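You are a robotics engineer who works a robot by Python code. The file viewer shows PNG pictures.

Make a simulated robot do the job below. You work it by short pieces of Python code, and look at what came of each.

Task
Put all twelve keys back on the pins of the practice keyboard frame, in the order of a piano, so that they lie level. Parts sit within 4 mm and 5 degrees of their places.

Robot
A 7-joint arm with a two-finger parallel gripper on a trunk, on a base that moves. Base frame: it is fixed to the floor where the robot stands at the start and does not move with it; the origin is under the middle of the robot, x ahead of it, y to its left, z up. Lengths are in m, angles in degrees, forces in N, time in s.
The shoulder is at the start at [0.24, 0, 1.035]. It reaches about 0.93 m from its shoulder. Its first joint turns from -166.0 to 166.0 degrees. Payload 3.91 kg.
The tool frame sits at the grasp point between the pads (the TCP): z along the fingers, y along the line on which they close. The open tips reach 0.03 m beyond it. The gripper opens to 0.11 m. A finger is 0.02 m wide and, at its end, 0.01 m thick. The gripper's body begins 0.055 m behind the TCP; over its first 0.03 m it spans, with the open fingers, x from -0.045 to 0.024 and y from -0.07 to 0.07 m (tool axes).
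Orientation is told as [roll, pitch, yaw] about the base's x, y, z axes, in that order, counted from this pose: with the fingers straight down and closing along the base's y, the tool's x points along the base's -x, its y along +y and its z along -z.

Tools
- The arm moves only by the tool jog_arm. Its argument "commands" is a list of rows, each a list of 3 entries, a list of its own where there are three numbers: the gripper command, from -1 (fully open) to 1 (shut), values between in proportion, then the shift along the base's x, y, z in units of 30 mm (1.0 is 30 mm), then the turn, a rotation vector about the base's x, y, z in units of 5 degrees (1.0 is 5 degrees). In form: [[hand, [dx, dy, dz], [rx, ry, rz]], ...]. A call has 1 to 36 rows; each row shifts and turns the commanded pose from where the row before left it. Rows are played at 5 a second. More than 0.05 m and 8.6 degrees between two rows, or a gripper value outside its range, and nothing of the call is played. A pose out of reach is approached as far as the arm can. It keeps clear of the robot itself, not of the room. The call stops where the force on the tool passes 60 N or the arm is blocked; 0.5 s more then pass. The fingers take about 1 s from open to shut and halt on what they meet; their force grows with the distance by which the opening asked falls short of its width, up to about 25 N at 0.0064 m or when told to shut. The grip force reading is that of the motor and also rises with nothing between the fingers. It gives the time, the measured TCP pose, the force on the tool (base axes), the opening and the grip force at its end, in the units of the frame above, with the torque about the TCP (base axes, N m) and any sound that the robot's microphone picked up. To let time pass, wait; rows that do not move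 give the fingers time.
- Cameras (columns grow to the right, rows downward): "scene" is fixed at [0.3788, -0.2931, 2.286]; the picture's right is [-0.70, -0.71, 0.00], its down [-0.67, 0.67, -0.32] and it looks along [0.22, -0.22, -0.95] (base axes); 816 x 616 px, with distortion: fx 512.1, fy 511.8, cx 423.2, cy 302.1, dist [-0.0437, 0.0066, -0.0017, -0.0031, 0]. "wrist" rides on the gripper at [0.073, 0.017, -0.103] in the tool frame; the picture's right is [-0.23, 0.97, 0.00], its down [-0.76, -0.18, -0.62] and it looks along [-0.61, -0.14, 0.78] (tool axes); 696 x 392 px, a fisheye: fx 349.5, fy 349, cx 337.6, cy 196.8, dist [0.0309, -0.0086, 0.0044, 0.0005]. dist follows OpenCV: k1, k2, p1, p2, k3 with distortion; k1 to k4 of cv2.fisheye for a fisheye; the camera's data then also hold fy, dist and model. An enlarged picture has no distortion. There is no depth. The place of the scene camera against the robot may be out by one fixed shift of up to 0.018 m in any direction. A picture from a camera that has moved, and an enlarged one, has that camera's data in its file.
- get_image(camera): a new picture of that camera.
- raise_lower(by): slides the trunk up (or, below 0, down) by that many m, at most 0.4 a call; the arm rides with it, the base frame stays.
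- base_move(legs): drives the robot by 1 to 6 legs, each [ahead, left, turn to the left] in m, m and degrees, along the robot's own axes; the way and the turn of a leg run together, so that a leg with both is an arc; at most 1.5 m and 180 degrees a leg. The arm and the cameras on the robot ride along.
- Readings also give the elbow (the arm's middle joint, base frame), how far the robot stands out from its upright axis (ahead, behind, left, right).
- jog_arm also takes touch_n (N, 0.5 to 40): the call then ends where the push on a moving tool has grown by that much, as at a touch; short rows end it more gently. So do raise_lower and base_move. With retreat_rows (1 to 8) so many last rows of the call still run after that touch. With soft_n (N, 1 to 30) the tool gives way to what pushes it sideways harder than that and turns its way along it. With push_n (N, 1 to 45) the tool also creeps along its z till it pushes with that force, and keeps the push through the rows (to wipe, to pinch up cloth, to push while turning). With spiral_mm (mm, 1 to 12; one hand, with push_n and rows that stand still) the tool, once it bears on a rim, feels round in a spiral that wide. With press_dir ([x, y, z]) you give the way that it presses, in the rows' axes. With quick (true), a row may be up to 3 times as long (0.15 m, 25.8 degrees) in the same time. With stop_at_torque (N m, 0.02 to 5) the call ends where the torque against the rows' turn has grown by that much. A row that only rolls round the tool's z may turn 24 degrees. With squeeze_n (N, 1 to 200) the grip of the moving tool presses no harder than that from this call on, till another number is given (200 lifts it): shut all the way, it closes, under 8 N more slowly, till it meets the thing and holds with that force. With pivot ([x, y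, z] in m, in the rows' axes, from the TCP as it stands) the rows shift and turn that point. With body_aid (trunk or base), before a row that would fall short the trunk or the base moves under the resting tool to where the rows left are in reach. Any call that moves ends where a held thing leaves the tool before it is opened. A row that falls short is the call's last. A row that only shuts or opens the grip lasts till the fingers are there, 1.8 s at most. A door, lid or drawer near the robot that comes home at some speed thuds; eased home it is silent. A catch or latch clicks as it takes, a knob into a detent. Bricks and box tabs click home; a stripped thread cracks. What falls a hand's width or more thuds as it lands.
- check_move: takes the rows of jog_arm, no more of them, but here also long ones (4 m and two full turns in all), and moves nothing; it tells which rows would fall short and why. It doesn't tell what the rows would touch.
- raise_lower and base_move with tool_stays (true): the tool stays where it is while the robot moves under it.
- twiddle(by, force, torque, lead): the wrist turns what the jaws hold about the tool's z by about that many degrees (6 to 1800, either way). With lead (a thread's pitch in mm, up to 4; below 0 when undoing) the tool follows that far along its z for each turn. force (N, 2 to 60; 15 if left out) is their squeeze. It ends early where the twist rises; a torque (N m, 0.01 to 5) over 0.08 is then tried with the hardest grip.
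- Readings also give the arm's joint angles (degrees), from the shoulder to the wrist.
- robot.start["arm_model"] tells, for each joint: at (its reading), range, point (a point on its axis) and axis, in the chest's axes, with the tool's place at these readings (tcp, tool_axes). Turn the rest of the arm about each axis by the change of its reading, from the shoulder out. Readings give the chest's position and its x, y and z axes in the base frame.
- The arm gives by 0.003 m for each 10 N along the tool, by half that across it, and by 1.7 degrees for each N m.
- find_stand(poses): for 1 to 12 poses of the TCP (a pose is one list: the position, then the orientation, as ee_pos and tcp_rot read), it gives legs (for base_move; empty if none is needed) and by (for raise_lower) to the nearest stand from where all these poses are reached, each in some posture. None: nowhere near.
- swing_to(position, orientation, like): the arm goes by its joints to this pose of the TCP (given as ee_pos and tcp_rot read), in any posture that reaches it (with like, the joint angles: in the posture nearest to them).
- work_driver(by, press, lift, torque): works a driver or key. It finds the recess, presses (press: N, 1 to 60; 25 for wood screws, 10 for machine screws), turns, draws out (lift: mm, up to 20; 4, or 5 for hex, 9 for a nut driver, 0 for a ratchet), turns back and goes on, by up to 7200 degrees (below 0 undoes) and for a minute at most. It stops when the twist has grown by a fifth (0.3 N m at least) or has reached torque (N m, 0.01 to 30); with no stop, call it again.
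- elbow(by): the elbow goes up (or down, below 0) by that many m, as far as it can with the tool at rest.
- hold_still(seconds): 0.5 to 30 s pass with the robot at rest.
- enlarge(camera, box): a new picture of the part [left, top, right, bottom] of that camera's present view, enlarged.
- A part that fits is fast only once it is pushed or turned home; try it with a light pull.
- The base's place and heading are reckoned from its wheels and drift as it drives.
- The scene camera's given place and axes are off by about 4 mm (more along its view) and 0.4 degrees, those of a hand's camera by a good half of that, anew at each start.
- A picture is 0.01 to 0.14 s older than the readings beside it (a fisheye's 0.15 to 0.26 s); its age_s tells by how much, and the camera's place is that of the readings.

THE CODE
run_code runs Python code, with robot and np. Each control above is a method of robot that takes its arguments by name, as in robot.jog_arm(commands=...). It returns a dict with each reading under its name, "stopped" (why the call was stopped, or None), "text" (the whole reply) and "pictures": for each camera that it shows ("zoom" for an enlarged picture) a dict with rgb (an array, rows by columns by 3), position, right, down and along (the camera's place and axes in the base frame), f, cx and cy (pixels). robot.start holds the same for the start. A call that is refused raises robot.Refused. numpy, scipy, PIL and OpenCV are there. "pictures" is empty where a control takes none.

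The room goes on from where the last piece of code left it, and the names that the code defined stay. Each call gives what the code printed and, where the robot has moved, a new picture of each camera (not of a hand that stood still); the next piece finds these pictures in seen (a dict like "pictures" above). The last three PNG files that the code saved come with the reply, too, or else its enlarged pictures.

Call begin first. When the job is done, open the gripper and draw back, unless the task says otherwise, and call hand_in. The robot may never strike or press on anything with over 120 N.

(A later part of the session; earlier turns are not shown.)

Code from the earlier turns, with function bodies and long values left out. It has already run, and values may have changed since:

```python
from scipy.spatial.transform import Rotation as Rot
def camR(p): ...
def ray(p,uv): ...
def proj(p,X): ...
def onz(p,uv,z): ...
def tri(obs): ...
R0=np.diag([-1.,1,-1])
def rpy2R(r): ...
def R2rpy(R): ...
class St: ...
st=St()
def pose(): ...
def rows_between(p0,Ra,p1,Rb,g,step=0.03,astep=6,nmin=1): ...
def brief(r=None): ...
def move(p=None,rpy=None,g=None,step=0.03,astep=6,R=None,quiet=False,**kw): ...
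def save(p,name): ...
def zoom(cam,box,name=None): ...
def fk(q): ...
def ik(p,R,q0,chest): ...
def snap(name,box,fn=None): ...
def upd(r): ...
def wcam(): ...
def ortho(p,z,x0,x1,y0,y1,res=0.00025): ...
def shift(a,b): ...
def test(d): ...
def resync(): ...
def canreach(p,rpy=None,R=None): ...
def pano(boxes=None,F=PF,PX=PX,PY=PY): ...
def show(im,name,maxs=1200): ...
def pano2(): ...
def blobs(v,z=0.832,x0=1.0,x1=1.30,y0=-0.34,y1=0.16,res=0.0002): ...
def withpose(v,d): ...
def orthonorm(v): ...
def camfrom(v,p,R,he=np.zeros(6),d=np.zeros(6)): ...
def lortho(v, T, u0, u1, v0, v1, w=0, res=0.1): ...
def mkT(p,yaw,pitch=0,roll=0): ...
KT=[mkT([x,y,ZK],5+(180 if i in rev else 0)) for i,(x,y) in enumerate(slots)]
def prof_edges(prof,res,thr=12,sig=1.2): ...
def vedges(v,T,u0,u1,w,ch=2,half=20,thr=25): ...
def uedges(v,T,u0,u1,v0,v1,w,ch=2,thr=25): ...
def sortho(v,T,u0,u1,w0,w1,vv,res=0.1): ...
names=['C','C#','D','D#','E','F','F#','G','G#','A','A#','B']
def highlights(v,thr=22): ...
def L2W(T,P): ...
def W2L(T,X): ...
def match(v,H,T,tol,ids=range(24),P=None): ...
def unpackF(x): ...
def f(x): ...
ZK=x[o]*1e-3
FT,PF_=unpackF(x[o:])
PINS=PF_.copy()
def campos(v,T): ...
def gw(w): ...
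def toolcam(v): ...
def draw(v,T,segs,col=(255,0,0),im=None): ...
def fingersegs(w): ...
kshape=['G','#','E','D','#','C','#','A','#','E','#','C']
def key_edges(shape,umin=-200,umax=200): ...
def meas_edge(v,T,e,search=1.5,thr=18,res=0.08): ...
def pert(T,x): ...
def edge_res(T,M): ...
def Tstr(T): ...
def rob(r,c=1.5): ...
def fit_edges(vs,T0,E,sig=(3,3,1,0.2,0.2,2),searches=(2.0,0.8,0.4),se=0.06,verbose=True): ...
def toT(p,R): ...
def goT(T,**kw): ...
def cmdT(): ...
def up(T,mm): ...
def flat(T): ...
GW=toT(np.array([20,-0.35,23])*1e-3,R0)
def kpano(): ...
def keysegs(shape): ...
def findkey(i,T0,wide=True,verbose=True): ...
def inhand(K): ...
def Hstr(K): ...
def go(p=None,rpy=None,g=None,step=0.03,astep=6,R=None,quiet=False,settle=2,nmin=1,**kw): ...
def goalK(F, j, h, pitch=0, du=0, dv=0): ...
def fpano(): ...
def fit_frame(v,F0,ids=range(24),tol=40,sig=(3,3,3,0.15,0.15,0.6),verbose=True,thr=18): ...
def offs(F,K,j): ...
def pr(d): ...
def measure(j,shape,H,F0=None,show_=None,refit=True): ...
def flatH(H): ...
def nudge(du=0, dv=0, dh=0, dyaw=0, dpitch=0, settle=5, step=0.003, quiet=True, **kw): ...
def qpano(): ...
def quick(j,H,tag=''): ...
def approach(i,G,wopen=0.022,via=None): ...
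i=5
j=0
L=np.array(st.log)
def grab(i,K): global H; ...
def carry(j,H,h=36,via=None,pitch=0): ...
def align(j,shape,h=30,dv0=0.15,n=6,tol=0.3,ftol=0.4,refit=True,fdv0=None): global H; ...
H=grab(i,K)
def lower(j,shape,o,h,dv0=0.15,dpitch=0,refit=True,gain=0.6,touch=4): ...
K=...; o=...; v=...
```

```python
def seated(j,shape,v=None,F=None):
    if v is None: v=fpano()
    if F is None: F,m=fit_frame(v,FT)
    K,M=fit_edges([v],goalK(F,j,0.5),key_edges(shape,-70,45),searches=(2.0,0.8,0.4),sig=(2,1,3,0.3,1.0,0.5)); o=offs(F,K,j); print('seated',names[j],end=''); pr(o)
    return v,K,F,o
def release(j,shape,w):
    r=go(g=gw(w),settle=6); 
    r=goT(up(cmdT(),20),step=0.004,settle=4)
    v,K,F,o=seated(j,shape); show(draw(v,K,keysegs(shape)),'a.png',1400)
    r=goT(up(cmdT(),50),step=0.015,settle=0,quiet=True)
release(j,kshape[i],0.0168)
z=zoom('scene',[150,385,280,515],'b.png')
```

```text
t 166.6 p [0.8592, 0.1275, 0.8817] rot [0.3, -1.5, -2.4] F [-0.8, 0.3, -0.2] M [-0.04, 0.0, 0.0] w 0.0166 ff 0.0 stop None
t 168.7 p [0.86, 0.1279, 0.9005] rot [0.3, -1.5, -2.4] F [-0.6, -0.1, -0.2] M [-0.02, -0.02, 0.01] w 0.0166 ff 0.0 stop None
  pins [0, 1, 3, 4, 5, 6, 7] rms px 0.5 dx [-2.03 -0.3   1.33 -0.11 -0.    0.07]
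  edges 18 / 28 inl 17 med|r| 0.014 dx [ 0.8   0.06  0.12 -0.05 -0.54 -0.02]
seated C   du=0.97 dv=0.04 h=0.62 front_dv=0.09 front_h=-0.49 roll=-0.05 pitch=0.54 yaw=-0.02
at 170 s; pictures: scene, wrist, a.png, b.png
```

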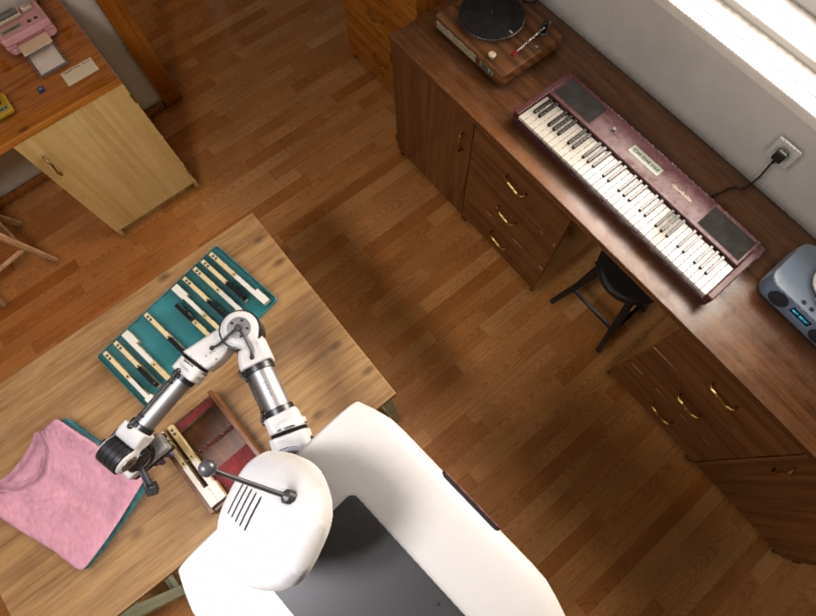

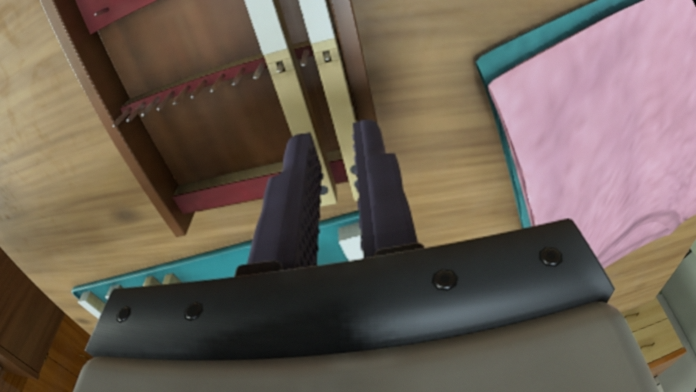

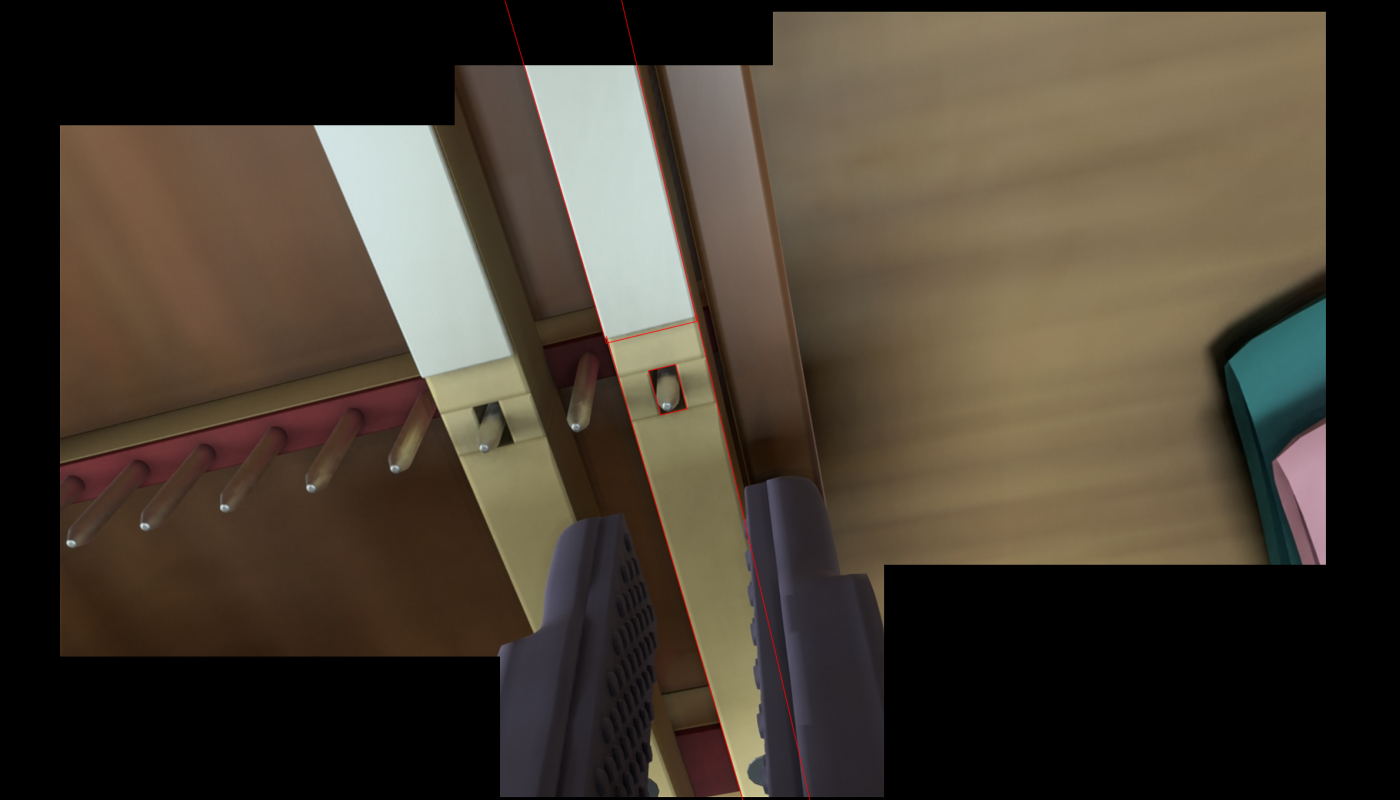

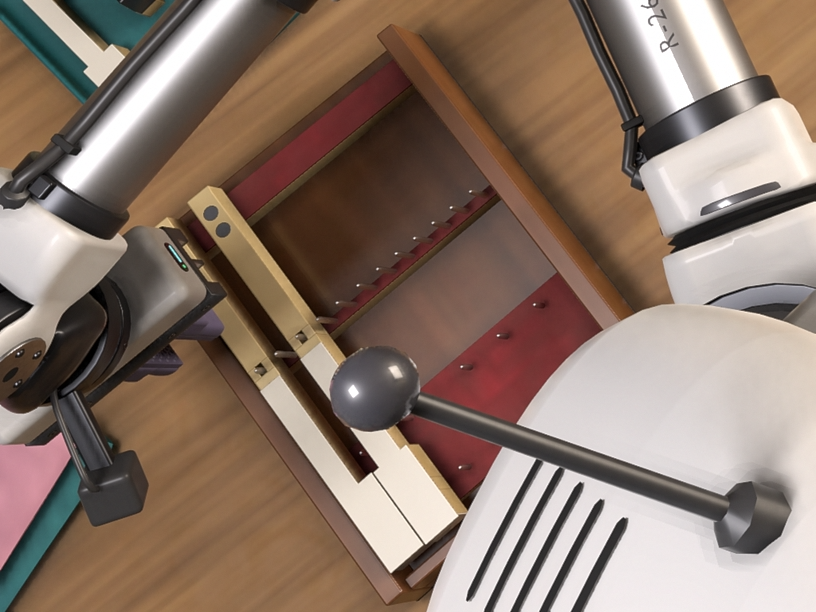

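```python
i=2;j=4
K=approach(i,GW,via=[toT([1.0,0.06,0.95],rpy2R([0,0,80])),toT([1.10,0.03,0.93],rpy2R([0,0,160]))])
```

```text
t 179.7 p [1.1169, 0.0336, 0.8599] rot [-0.1, 0.0, -175.2] F [0.0, 0.4, -0.1] M [-0.02, 0.01, -0.01] w 0.0218 ff 0.1 stop None
[25.9, 81.5, -86.9, 81.2, 81.2, -91.7, -129.8]
  edges 16 / 28 inl 11 med|r| 0.059 dx [ 0.87  2.42 -1.44 -0.01  0.02 -0.36]
tcp in key [19.13 -2.66 42.45] rpy [ 0.01 -0.02  0.36]
Traceback (most recent call last):
  File "code49", line 3, in <module>
    K=approach(i,GW,via=[toT([1.0,0.06,0.95],rpy2R([0,0,80])),toT([1.10,0.03,0.93],rpy2R([0,0,160]))])
  File "code44", line 16, in approach
    res=edge_res(K,M); assert (np.abs(res)<0.15).sum()>=(8 if kshape[i]=='#' else 12)
                              ^^^^^^^^^^^^^^^^^^^^^^^^^^^^^^^^^^^^^^^^^^^^^^^^^^^^^^^
AssertionError
at 180 s; pictures: scene, wrist, 424_zoom.png, 425_zoom.png
```

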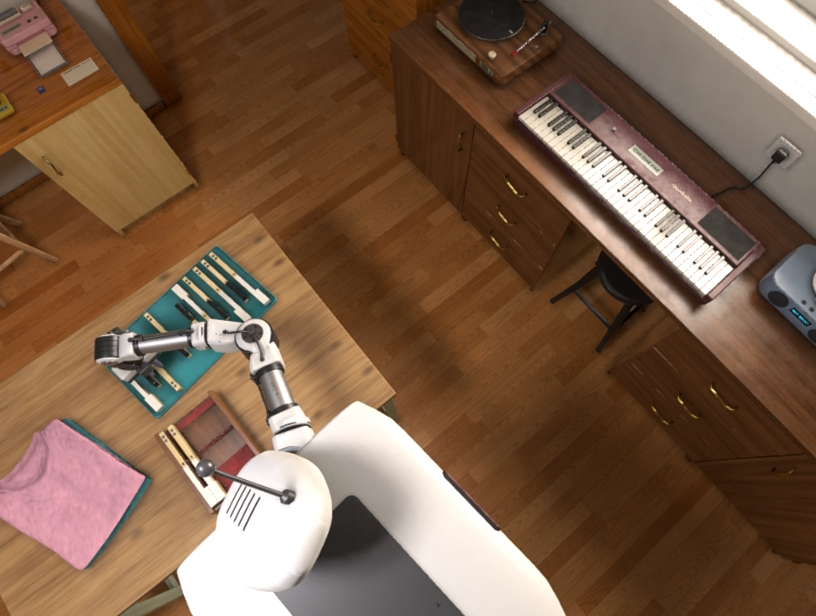

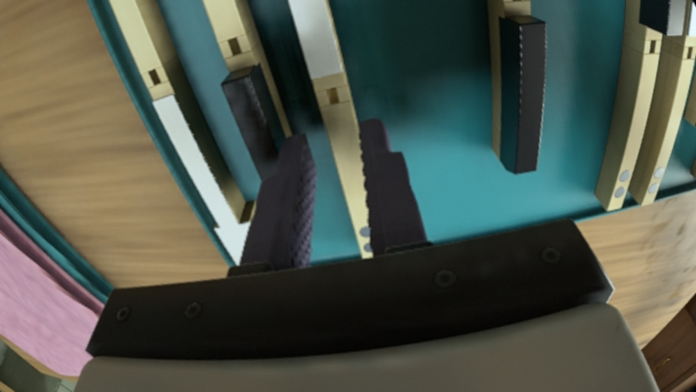

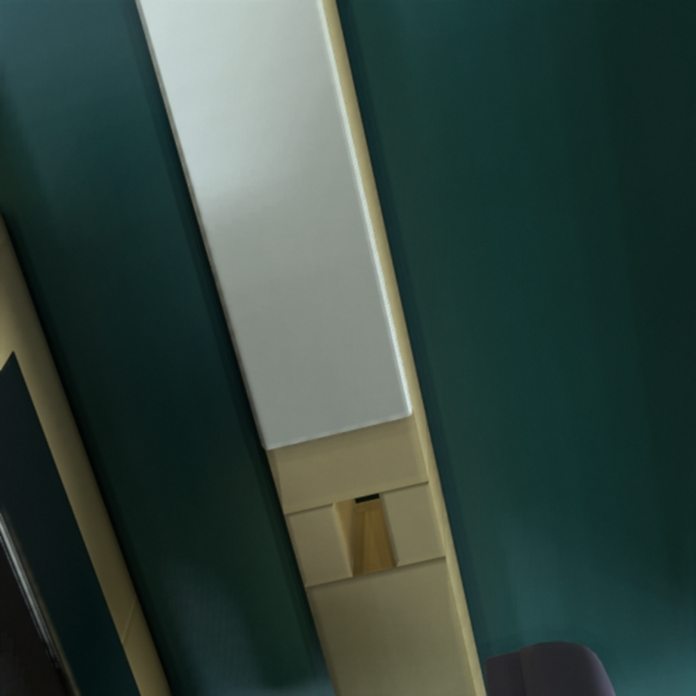

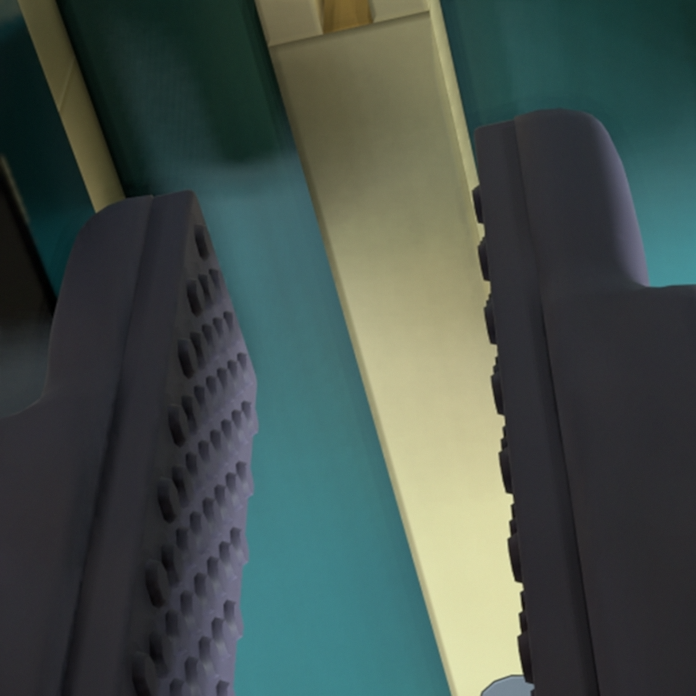

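```python
v=kpano(); K,M=fit_edges([v],flat(KT[i]),key_edges(kshape[i],-70,45),searches=(4.5,2,0.8,0.4),sig=(3,3,0.5,0.2,0.2,2)); print(Hstr(K))
for m,r_ in zip(M,edge_res(K,M)): print(m[0],round(m[3]),round(r_,2))
show(draw(v,K,keysegs(kshape[i])),'a.png',1400)
```

```text
edges 15 / 28 inl 11 med|r| 0.049 dx [ 0.52  2.54 -0.49  0.01 -0.03 -0.29]
tcp in key [19.51 -2.79 41.48] rpy [-0.01  0.03  0.29]
('v', 6.75, np.float64(-38.0), np.float64(-32.0), 1.9, 2, -1) 89 -0.1
('v', -6.75, np.float64(-38.0), np.float64(-32.0), 1.9, 2, 1) 100 0.03
('v', 6.75, np.float64(-30.0), np.float64(-24.0), 1.9, 2, -1) 90 -0.05
('v', -6.75, np.float64(-30.0), np.float64(-24.0), 1.9, 2, 1) 75 -0.28
('v', 6.75, np.float64(-22.0), np.float64(-16.0), 1.9, 2, -1) 96 -0.0
('v', -6.75, np.float64(-22.0), np.float64(-16.0), 1.9, 2, 1) 62 0.1
('v', 6.75, np.float64(-14.0), np.float64(-8.0), 1.9, 2, -1) 52 0.01
('v', -6.75, np.float64(-14.0), np.float64(-8.0), 1.9, 2, 1) 59 0.05
('v', -6.75, np.float64(6.0), np.float64(12.0), 0, 0, 1) 49 -0.16
('v', 6.75, np.float64(26.0), np.float64(32.0), 0, 0, -1) 87 -0.22
('v', -6.75, np.float64(26.0), np.float64(32.0), 0, 0, 1) 70 -0.03
('v', -6.75, np.float64(36.0), np.float64(42.0), 0, 0, 1) 95 0.02
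('v', 2.1, -2.3, 2.3, 0, 0, 1) 31 0.3
('v', -2.1, -2.3, 2.3, 0, 0, -1) 27 0.15
('u', -3.55, -1.2, 1.2, 0, 0, -1) 87 0.0
at 180 s; pictures: a.png
```

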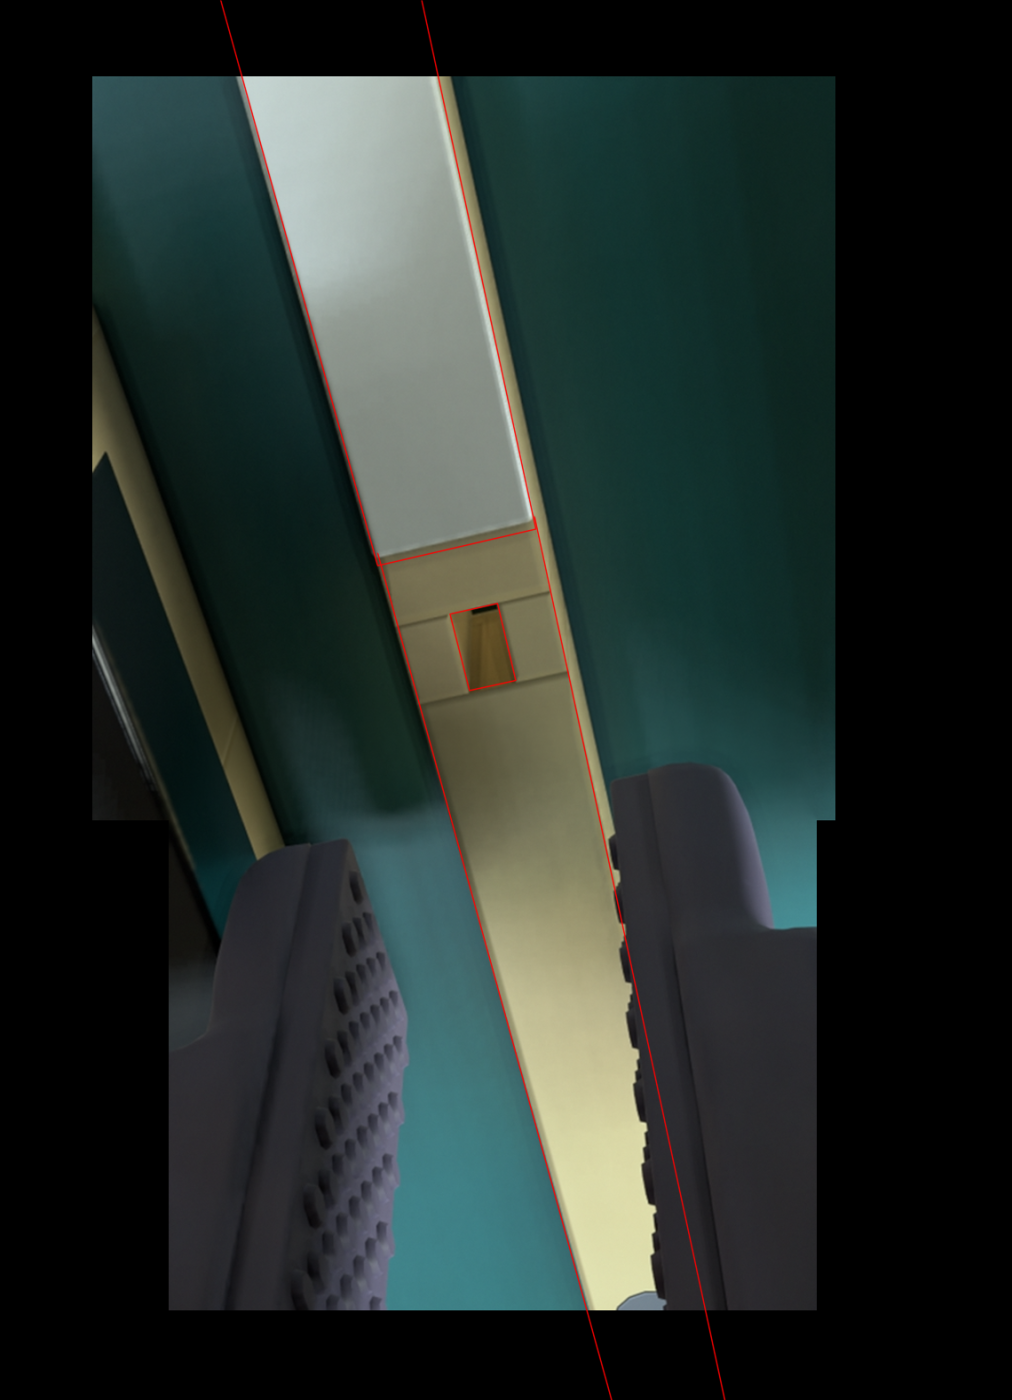

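```python
def findkey_z(i,T0):
    v=kpano(); K,M=fit_edges([v],T0,key_edges(kshape[i],-70,45),searches=(2,0.8,0.4),sig=(3,3,0.15,0.1,0.1,2)); print(Hstr(K)); return v,K,M
K0=flat(K);K0[2,3]=ZK+0.0002
r=goT(K0@GW,step=0.003,settle=5,touch_n=5); assert not r['stopped']
v,K,M=findkey_z(i,K0)
G_=np.linalg.inv(K)@cmdT(); assert abs(G_[1,3]-GW[1,3])<0.0012
r=go(g=1.0,settle=5); H=inhand(K)
r=goT(up(cmdT(),12),step=0.004,settle=4)
v,K,M=findkey_z(i,cmdT()@H); H=inhand(K)
assert st.r['finger_force']>15 and 0.009<st.r['gripper_width']<0.015
carry(j,H,via=[toT([1.08,0.03,0.96],rpy2R([0,0,130])),toT([1.0,0.05,0.96],rpy2R([0,0,40]))])
v=fpano(); K,M=fit_edges([v],cmdT()@H,key_edges(kshape[i],-70,45),searches=(2,0.8,0.4),sig=(2,2,2,0.1,0.3,0.5)); print(Hstr(K)); H=inhand(K)
v,K,F,o=align(j,kshape[i]); show(draw(v,K,keysegs(kshape[i])),'a.png',1400)
```

```text
t 182.1 p [1.1159, 0.0318, 0.8428] rot [0.0, -0.1, -175.7] F [0.1, 0.2, -0.1] M [0.01, 0.03, -0.03] w 0.0218 ff 0.1 stop None
  edges 15 / 28 inl 9 med|r| 0.118 dx [-0.47 -0.71  0.01 -0.   -0.    0.3 ]
tcp in key [20.47  0.25 22.98] rpy [ 0.   0.  -0.3]
t 183.9 p [1.1159, 0.0318, 0.8427] rot [0.0, -0.1, -175.7] F [-0.8, 0.5, -0.3] M [0.01, -0.01, -0.01] w 0.0124 ff 24.7 stop None
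t 185.6 p [1.1162, 0.0319, 0.8535] rot [0.0, -0.1, -175.7] F [0.4, -0.1, -0.8] M [0.01, 0.02, -0.01] w 0.0124 ff 25.1 stop None
  edges 15 / 28 inl 11 med|r| 0.069 dx [ 0.05  0.56 -0.08  0.01 -0.    0.3 ]
tcp in key [20.42 -0.42 23.07] rpy [-0.    0.01 -0.61]
t 197.9 p [0.859, 0.0712, 0.9115] rot [0.2, 0.2, -2.8] F [0.0, -0.2, -0.6] M [-0.02, -0.05, 0.03] w 0.0124 ff 25.0 stop None
[33.9, 84.8, -85.5, 130.3, 89.1, -96.5, 99.0]
  edges 16 / 28 inl 16 med|r| 0.018 dx [-0.48 -0.06  1.34 -0.   -0.04 -0.54]
tcp in key [20.91 -0.17 21.71] rpy [ 0.    0.05 -0.07]
  edges 16 / 28 inl 16 med|r| 0.019 dx [-0.02  0.01  0.04 -0.   -0.01 -0.  ]
  pins [0, 1, 2, 3, 5, 6, 7, 8, 9, 10, 11] rms px 0.5 dx [-1.19 -0.57  0.61 -0.01  0.   -0.17]
   du=0.66 dv=0.51 h=36.78 front_dv=1.29 front_h=36.67 roll=0.01 pitch=0.06 yaw=-0.38
  edges 16 / 28 inl 16 med|r| 0.016 dx [-0.01  0.01  0.02 -0.   -0.02 -0.01]
  pins [0, 1, 2, 3, 5, 6, 7, 8, 9, 10, 11] rms px 0.93 dx [-1.49 -0.05  1.02  0.04 -0.   -0.11]
   du=0.32 dv=-0.36 h=29.55 front_dv=-0.22 front_h=29.41 roll=-0.05 pitch=0.07 yaw=-0.07
  edges 16 / 28 inl 16 med|r| 0.016 dx [-0.02  0.01  0.03 -0.   -0.02 -0.02]
  pins [0, 1, 2, 3, 5, 6, 7, 8, 9, 10, 11] rms px 0.94 dx [-0.99 -0.37  1.65  0.04 -0.   -0.11]
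   du=-0.40 dv=0.32 h=29.38 front_dv=0.49 front_h=29.25 roll=-0.05 pitch=0.06 yaw=-0.08
at 202 s; pictures: scene, wrist, a.png
```

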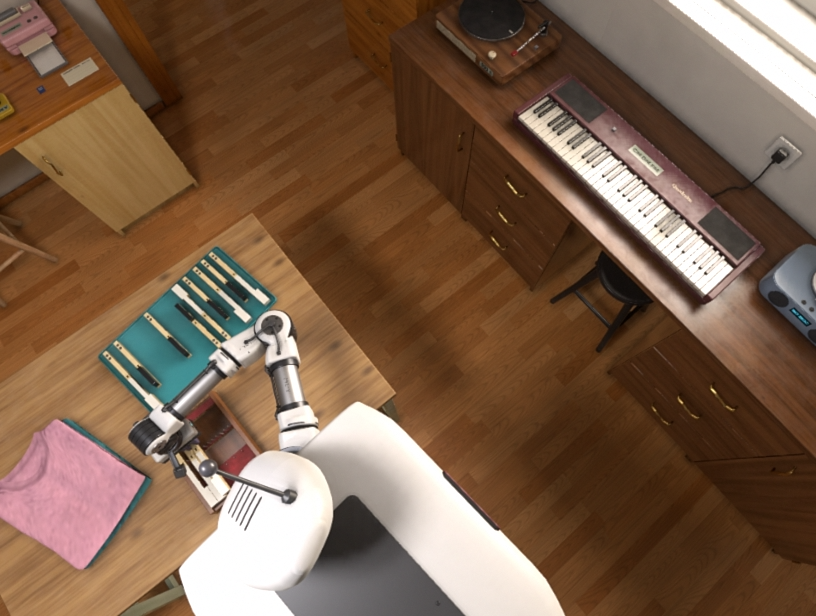

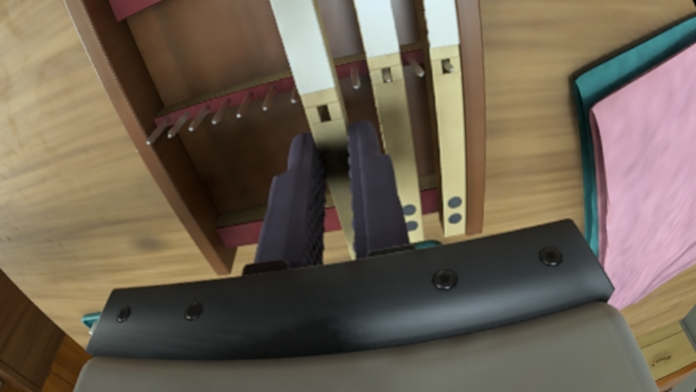

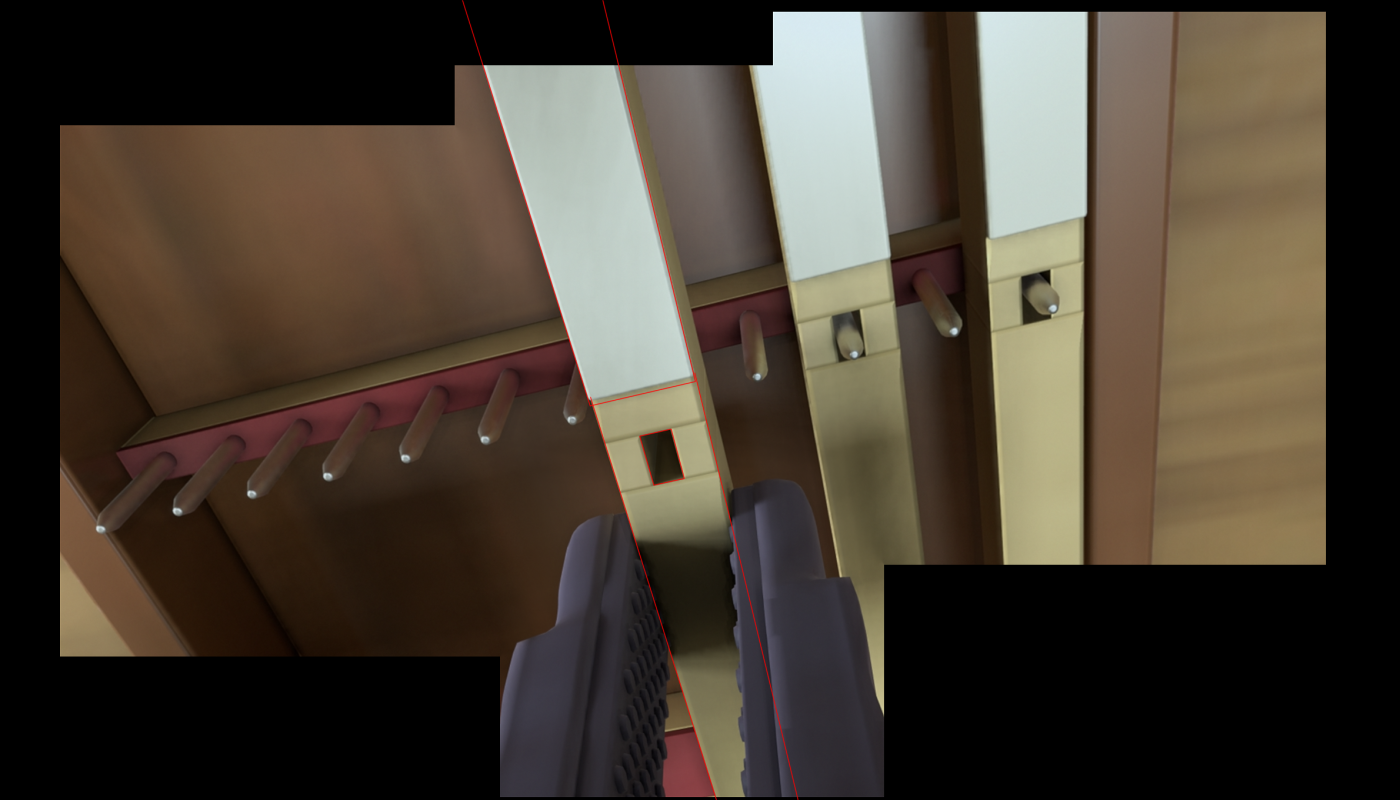

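```python
for h,dp in ((22.5,0),(15,0),(9,0),(2,0)):
    if not o['ok']: break
    v,K,F,o=lower(j,kshape[i],o,h,dpitch=dp)
show(v,'a.png',1400)
if o['ok']: release(j,kshape[i],0.0165)
```

```text
t 204.2 p [0.8586, 0.0722, 0.8973] rot [0.2, 0.0, -2.5] F [0.1, -1.4, -0.9] M [-0.04, -0.01, 0.03] w 0.0124 ff 25.0 stop None
  edges 16 / 28 inl 16 med|r| 0.015 dx [-0.    0.01  0.   -0.   -0.03 -0.03]
  pins [0, 1, 2, 3, 5, 6, 7, 8, 9, 10, 11] rms px 1.17 dx [-1.42 -0.8   1.06  0.1  -0.   -0.16]
   du=0.26 dv=0.64 h=23.04 front_dv=0.70 front_h=22.88 roll=-0.11 pitch=0.07 yaw=-0.03
t 207.2 p [0.8581, 0.0728, 0.8908] rot [0.3, 0.0, -2.5] F [-0.6, 0.0, -0.2] M [0.03, 0.0, 0.0] w 0.0124 ff 25.2 stop None
  edges 16 / 28 inl 16 med|r| 0.013 dx [ 0.03 -0.   -0.09 -0.   -0.06 -0.02]
  pins [0, 1, 2, 3, 5, 6, 7, 8, 9, 10] rms px 1.36 dx [-1.26 -1.11  1.42  0.03 -0.   -0.12]
   du=0.16 dv=0.64 h=14.57 front_dv=0.78 front_h=14.35 roll=-0.04 pitch=0.10 yaw=-0.07
t 209.6 p [0.859, 0.0725, 0.8842] rot [0.3, 0.0, -2.5] F [0.1, 0.4, -0.9] M [0.0, -0.02, 0.01] w 0.0124 ff 24.8 stop None
  edges 16 / 28 inl 16 med|r| 0.012 dx [ 0.05 -0.01 -0.12 -0.   -0.07 -0.03]
  pins [0, 1, 2, 3, 5, 6, 7, 8, 9, 10] rms px 1.2 dx [-1.92 -1.42  0.91  0.07 -0.   -0.11]
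   du=0.85 dv=0.63 h=9.46 front_dv=0.81 front_h=9.22 roll=-0.08 pitch=0.11 yaw=-0.08
t 212.4 p [0.8578, 0.0723, 0.8765] rot [0.3, 0.0, -2.5] F [0.1, -0.7, -0.9] M [0.0, -0.03, 0.02] w 0.0124 ff 25.7 stop None
  edges 16 / 28 inl 15 med|r| 0.021 dx [ 0.1  -0.01 -0.16 -0.   -0.1  -0.03]
  pins [0, 1, 2, 3, 5, 6, 7, 8, 9, 10] rms px 1.02 dx [-1.23 -1.65  0.2  -0.02  0.   -0.14]
   du=-0.30 dv=0.60 h=2.71 front_dv=0.72 front_h=2.41 roll=0.02 pitch=0.15 yaw=-0.06
t 214.0 p [0.8578, 0.0723, 0.8764] rot [0.3, 0.0, -2.5] F [0.2, 0.0, 0.6] M [-0.02, 0.0, -0.02] w 0.0166 ff 0.1 stop None
t 216.1 p [0.8588, 0.0731, 0.8966] rot [0.3, 0.0, -2.5] F [-0.1, -0.1, 0.4] M [0.0, -0.02, 0.02] w 0.0166 ff 0.2 stop None
  pins [0, 1, 2, 3, 4, 5, 6, 7, 8, 9, 10, 11] rms px 0.76 dx [-1.22 -1.76  0.56 -0.03  0.   -0.13]
  edges 17 / 28 inl 17 med|r| 0.014 dx [-0.49  0.61 -0.39 -0.05 -0.44 -0.03]
seated E   du=-0.35 dv=0.59 h=0.11 front_dv=0.65 front_h=-0.80 roll=-0.05 pitch=0.44 yaw=-0.03
at 217 s; pictures: scene, wrist, a.png
```

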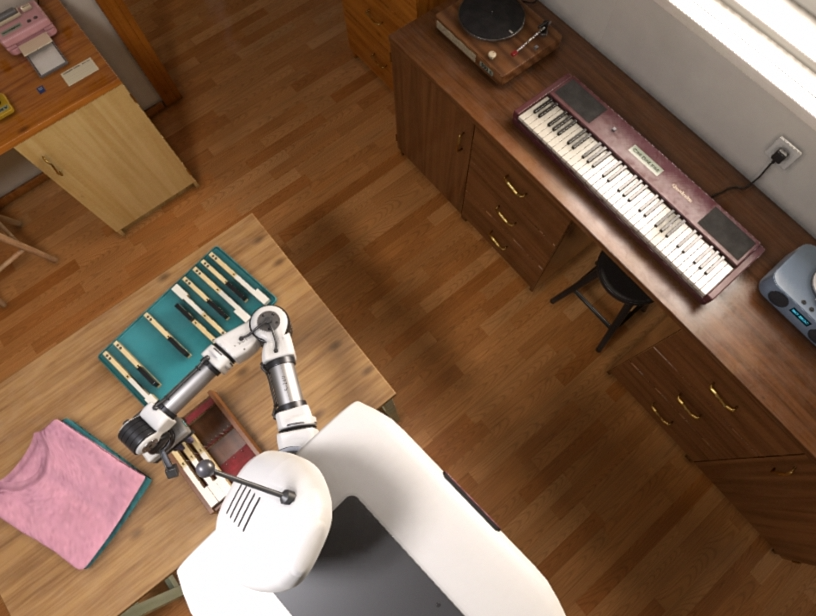

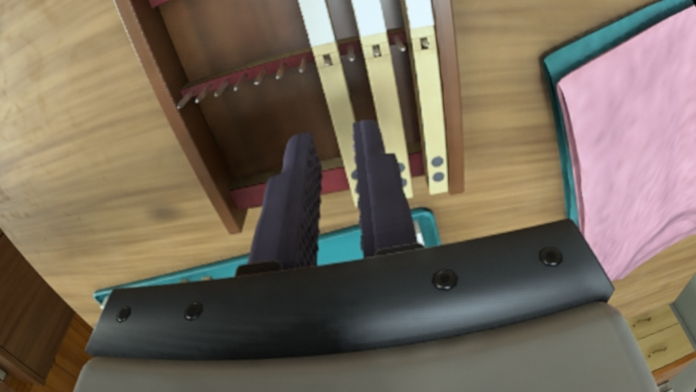

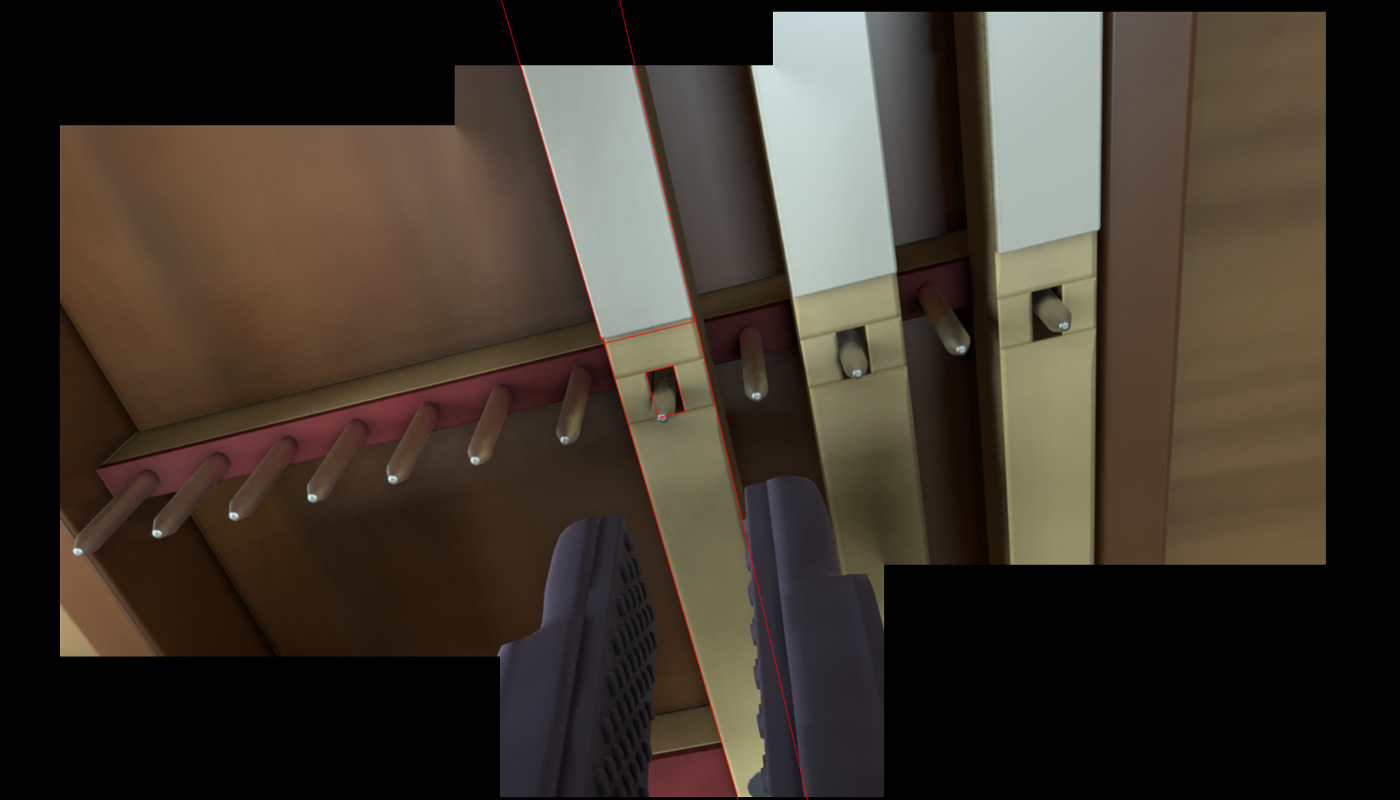

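```python
i=11;j=5
GS=toT(np.array([20,-0.25,24])*1e-3,R0)
K=approach(i,GS,via=[toT([1.05,-0.12,0.95],rpy2R([0,0,3]))])
```

```text
t 223.5 p [1.2197, -0.3029, 0.8612] rot [0.1, -0.3, 4.8] F [-0.5, -0.4, 0.1] M [-0.01, -0.01, 0.01] w 0.0215 ff 0.1 stop None
[35.5, 82.5, -81.2, 40.3, 78.5, -89.7, -0.5]
  edges 18 / 28 inl 17 med|r| 0.036 dx [-2.18 -3.65  1.72 -0.02 -0.07  0.04]
tcp in key [22.23  3.37 40.25] rpy [ 0.02  0.07 -0.04]
t 225.9 p [1.2182, -0.3083, 0.8446] rot [0.1, -0.3, 4.8] F [-0.5, 0.5, 0.2] M [-0.05, 0.02, 0.02] w 0.0215 ff 0.0 stop None
  edges 18 / 28 inl 17 med|r| 0.029 dx [-0.26  0.88 -0.4  -0.01 -0.07  0.05]
tcp in key [20.29 -1.15 24.37] rpy [ 0.01  0.07 -0.05]
  edges 17 / 28 inl 16 med|r| 0.03 dx [ 0.39  0.1  -0.38 -0.01 -0.07  0.04]
tcp in key [19.64 -0.37 24.36] rpy [ 0.01  0.07 -0.04]
at 227 s; pictures: scene, wrist, a.png
```

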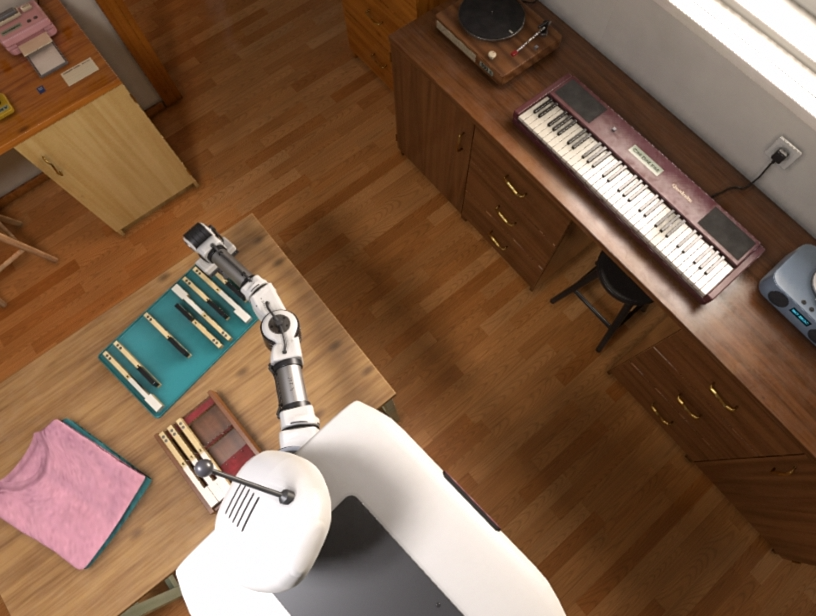

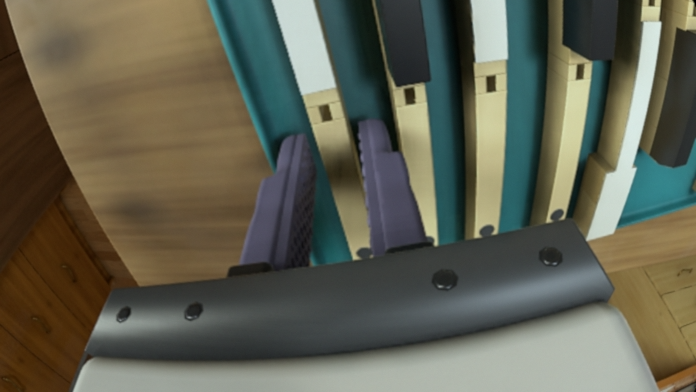

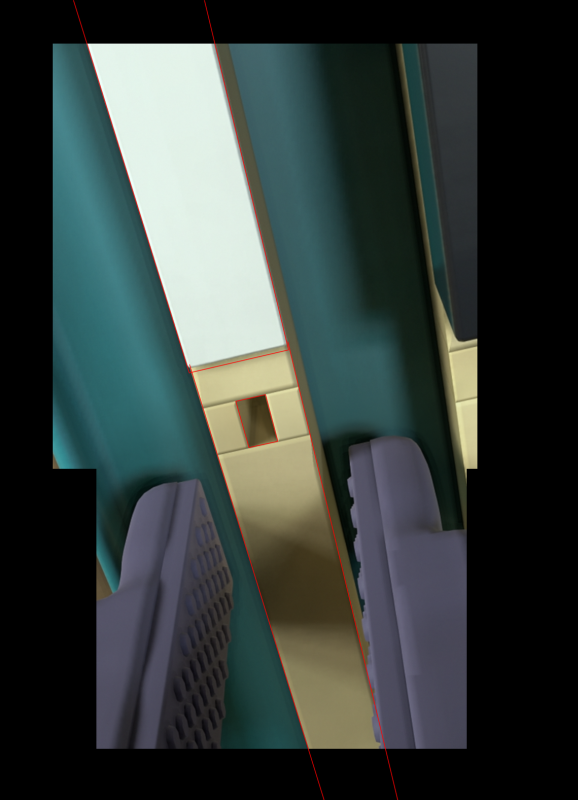

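```python
H=grab(i,K); carry(j,H,via=[toT([1.05,-0.12,0.945],rpy2R([0,0,2]))])
v=fpano(); K,M=fit_edges([v],cmdT()@H,key_edges(kshape[i],-70,45),searches=(2,0.8,0.4),sig=(2,2,2,0.1,0.3,0.5)); print(Hstr(K)); H=inhand(K)
v,K,F,o=align(j,kshape[i]); show(draw(v,K,keysegs(kshape[i])),'a.png',1400)
```

```text
t 229.0 p [1.2162, -0.3075, 0.8459] rot [0.1, -0.3, 4.8] F [-0.8, 0.5, 0.0] M [-0.02, 0.09, 0.0] w 0.0126 ff 24.6 stop None
t 230.7 p [1.218, -0.3074, 0.8566] rot [0.1, -0.3, 4.8] F [0.6, -0.4, -0.3] M [-0.02, -0.01, -0.02] w 0.0126 ff 25.2 stop None
  edges 15 / 28 inl 14 med|r| 0.023 dx [-0.11 -0.2   0.18 -0.02 -0.03 -0.02]
tcp in key [19.76 -0.17 24.17] rpy [ 0.03  0.1  -0.02]
t 239.3 p [0.8601, 0.0592, 0.9103] rot [0.0, 0.0, -2.3] F [0.0, 0.4, -0.2] M [0.01, -0.01, 0.02] w 0.0126 ff 24.8 stop None
[36.2, 87.3, -85.1, 131.4, 91.1, -95.4, 97.5]
  edges 16 / 28 inl 16 med|r| 0.019 dx [-0.03  0.04  0.26 -0.    0.04 -0.02]
tcp in key [19.77 -0.21 23.92] rpy [ 0.03  0.06 -0.01]
  edges 16 / 28 inl 16 med|r| 0.022 dx [ 0.   -0.   -0.   -0.    0.04 -0.01]
  pins [0, 1, 2, 3, 4, 6, 7, 8, 9, 10, 11] rms px 0.88 dx [-3.02 -1.96  1.49  0.05 -0.   -0.14]
   du=2.96 dv=2.02 h=34.77 front_dv=1.78 front_h=34.94 roll=-0.06 pitch=-0.08 yaw=0.11
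  edges 16 / 28 inl 16 med|r| 0.02 dx [-0.01  0.    0.02 -0.01  0.04 -0.01]
  pins [0, 1, 2, 3, 4, 6, 7, 8, 9, 10, 11] rms px 1.17 dx [-2.84 -1.92  1.92  0.05 -0.   -0.25]
   du=-0.19 dv=0.10 h=29.59 front_dv=-0.12 front_h=29.76 roll=-0.06 pitch=-0.08 yaw=0.10
at 242 s; pictures: scene, wrist, a.png
```

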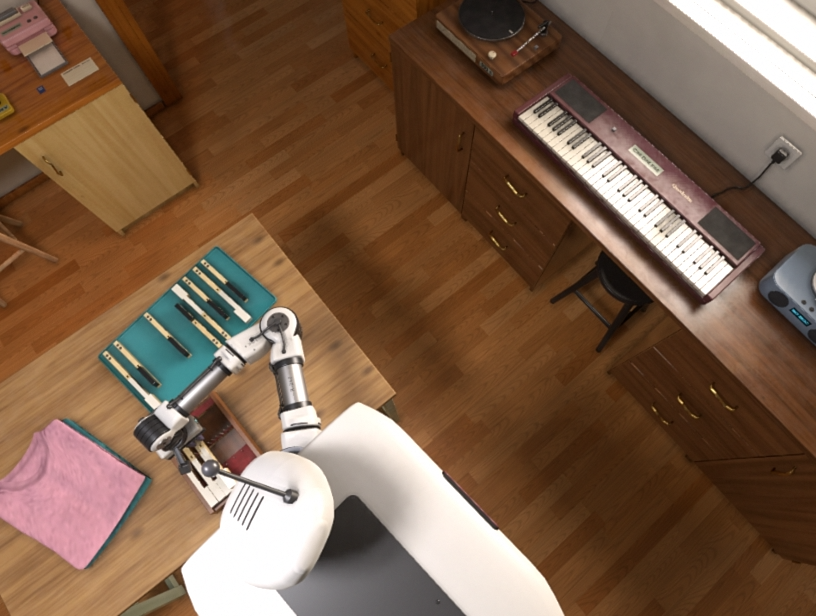

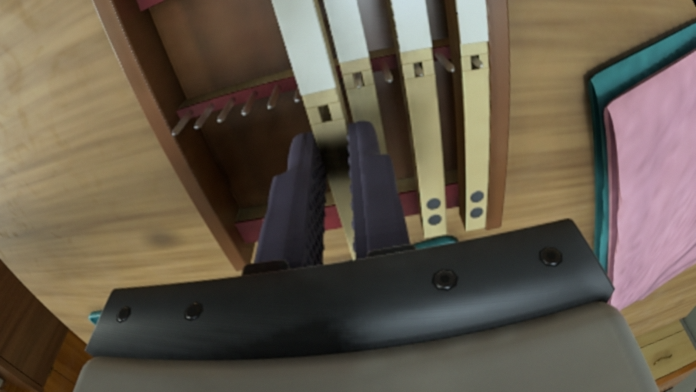

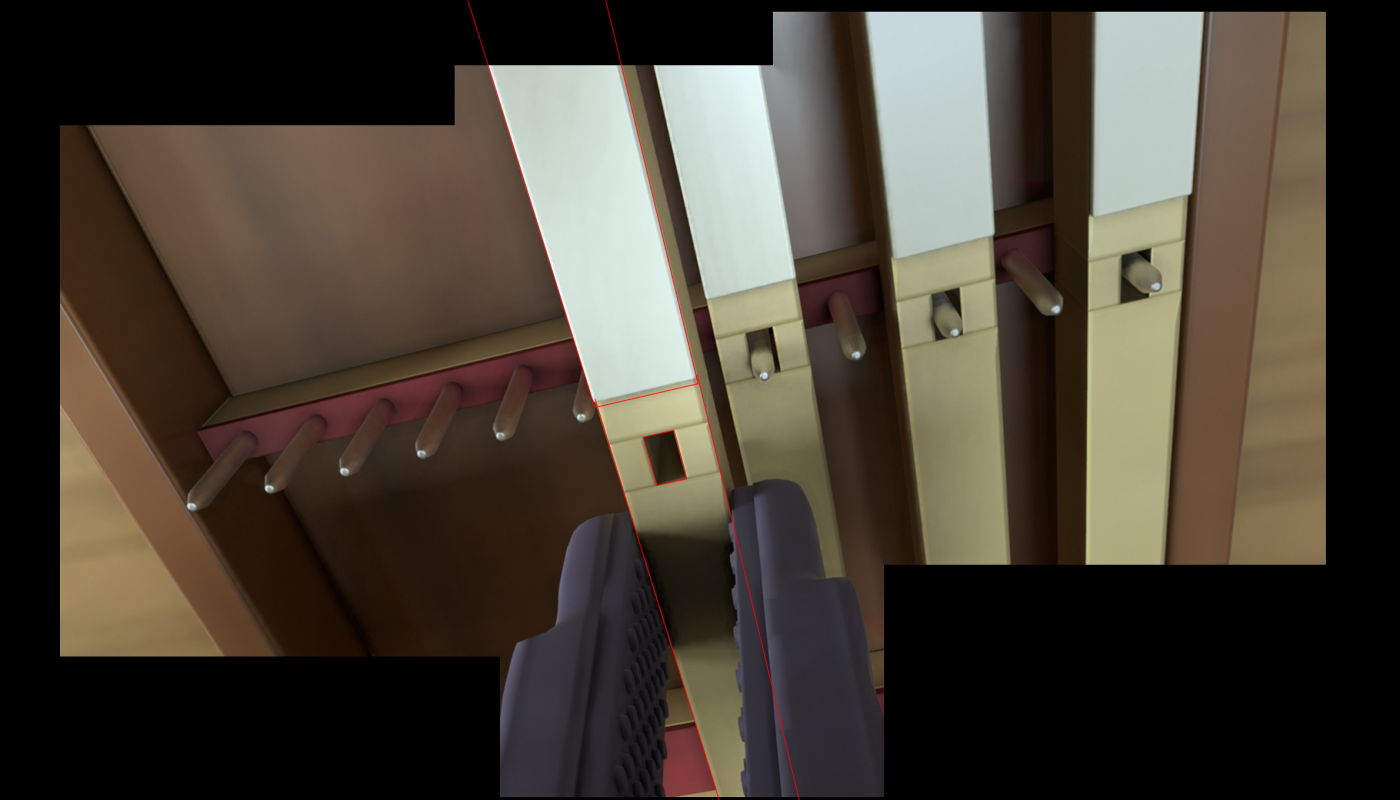

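```python
FT0=FT.copy(); FT=flat(F)
for h,dp in ((22.5,0),(15,0),(11,0),(7.2,2.0)):
    if not o['ok']: break
    v,K,F,o=lower(j,kshape[i],o,h,dpitch=dp)
show(v,'a.png',1400)
if o['ok']: release(j,kshape[i],0.0168)
```

```text
t 244.5 p [0.8561, 0.0559, 0.8999] rot [0.2, 0.0, -2.4] F [2.6, 3.0, -0.7] M [0.13, -0.01, -0.06] w 0.0126 ff 24.8 stop None
  edges 16 / 28 inl 16 med|r| 0.02 dx [-0.    0.01 -0.01 -0.01  0.02 -0.02]
  pins [0, 1, 2, 3, 6, 7, 8, 9, 10, 11] rms px 1.1 dx [ 0.31  0.25 -0.6  -0.01 -0.    0.15]
   du=-0.48 dv=-0.14 h=23.08 front_dv=-0.03 front_h=23.20 roll=-0.00 pitch=-0.06 yaw=-0.05
t 247.5 p [0.8574, 0.0574, 0.8903] rot [0.0, -0.1, -2.4] F [-0.4, -0.9, -1.0] M [-0.02, 0.0, 0.02] w 0.0126 ff 25.2 stop None
  edges 16 / 28 inl 16 med|r| 0.02 dx [-0.03  0.02  0.07 -0.01  0.04 -0.03]
  pins [1, 2, 3, 6, 7, 8, 9, 10, 11] rms px 0.82 dx [ 0.4   0.29 -0.14  0.2   0.    0.08]
   du=-0.32 dv=-0.05 h=14.59 front_dv=-0.05 front_h=14.78 roll=-0.21 pitch=-0.08 yaw=0.00
t 249.5 p [0.8555, 0.057, 0.8881] rot [0.2, 0.0, -2.5] F [0.4, 2.4, 1.3] M [0.06, 0.01, -0.04] w 0.0126 ff 25.2 stop None
  edges 16 / 28 inl 16 med|r| 0.021 dx [-0.01  0.03  0.04 -0.01  0.02 -0.04]
  pins [1, 2, 3, 4, 6, 7, 8, 9, 10, 11] rms px 1.09 dx [ 1.15  0.54 -0.7   0.03  0.    0.18]
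   du=-1.04 dv=-0.13 h=11.55 front_dv=0.09 front_h=11.69 roll=-0.04 pitch=-0.07 yaw=-0.11
t 251.5 p [0.8558, 0.0566, 0.8837] rot [0.1, -1.6, -2.3] F [-0.9, 0.9, -0.3] M [0.04, -0.03, -0.01] w 0.0126 ff 25.2 stop None
  edges 16 / 28 inl 16 med|r| 0.021 dx [-0.    0.02  0.02 -0.01  0.02 -0.04]
  pins [1, 3, 4, 5, 6, 7, 8, 9, 10, 11] rms px 0.6 dx [ 1.34  0.64 -0.7   0.14  0.    0.22]
   du=0.03 dv=-0.11 h=7.17 front_dv=0.17 front_h=3.19 roll=-0.16 pitch=1.94 yaw=-0.13
t 253.3 p [0.8558, 0.0566, 0.8838] rot [0.1, -1.6, -2.3] F [1.0, 0.5, 0.7] M [0.0, -0.01, -0.03] w 0.0164 ff 0.1 stop None
t 255.4 p [0.855, 0.057, 0.9037] rot [0.1, -1.6, -2.3] F [1.1, -0.4, -0.6] M [0.0, 0.03, 0.02] w 0.0164 ff 0.0 stop None
  pins [0, 1, 2, 3, 4, 5, 6, 7, 8, 9, 10, 11] rms px 0.85 dx [ 1.24  0.48 -0.42  0.04  0.    0.18]
  edges 17 / 28 inl 17 med|r| 0.012 dx [-0.72 -0.04 -0.11 -0.05 -0.48 -0.11]
seated F   du=-0.57 dv=-0.05 h=0.39 front_dv=0.18 front_h=-0.59 roll=-0.05 pitch=0.48 yaw=-0.11
at 257 s; pictures: scene, wrist, a.png
```

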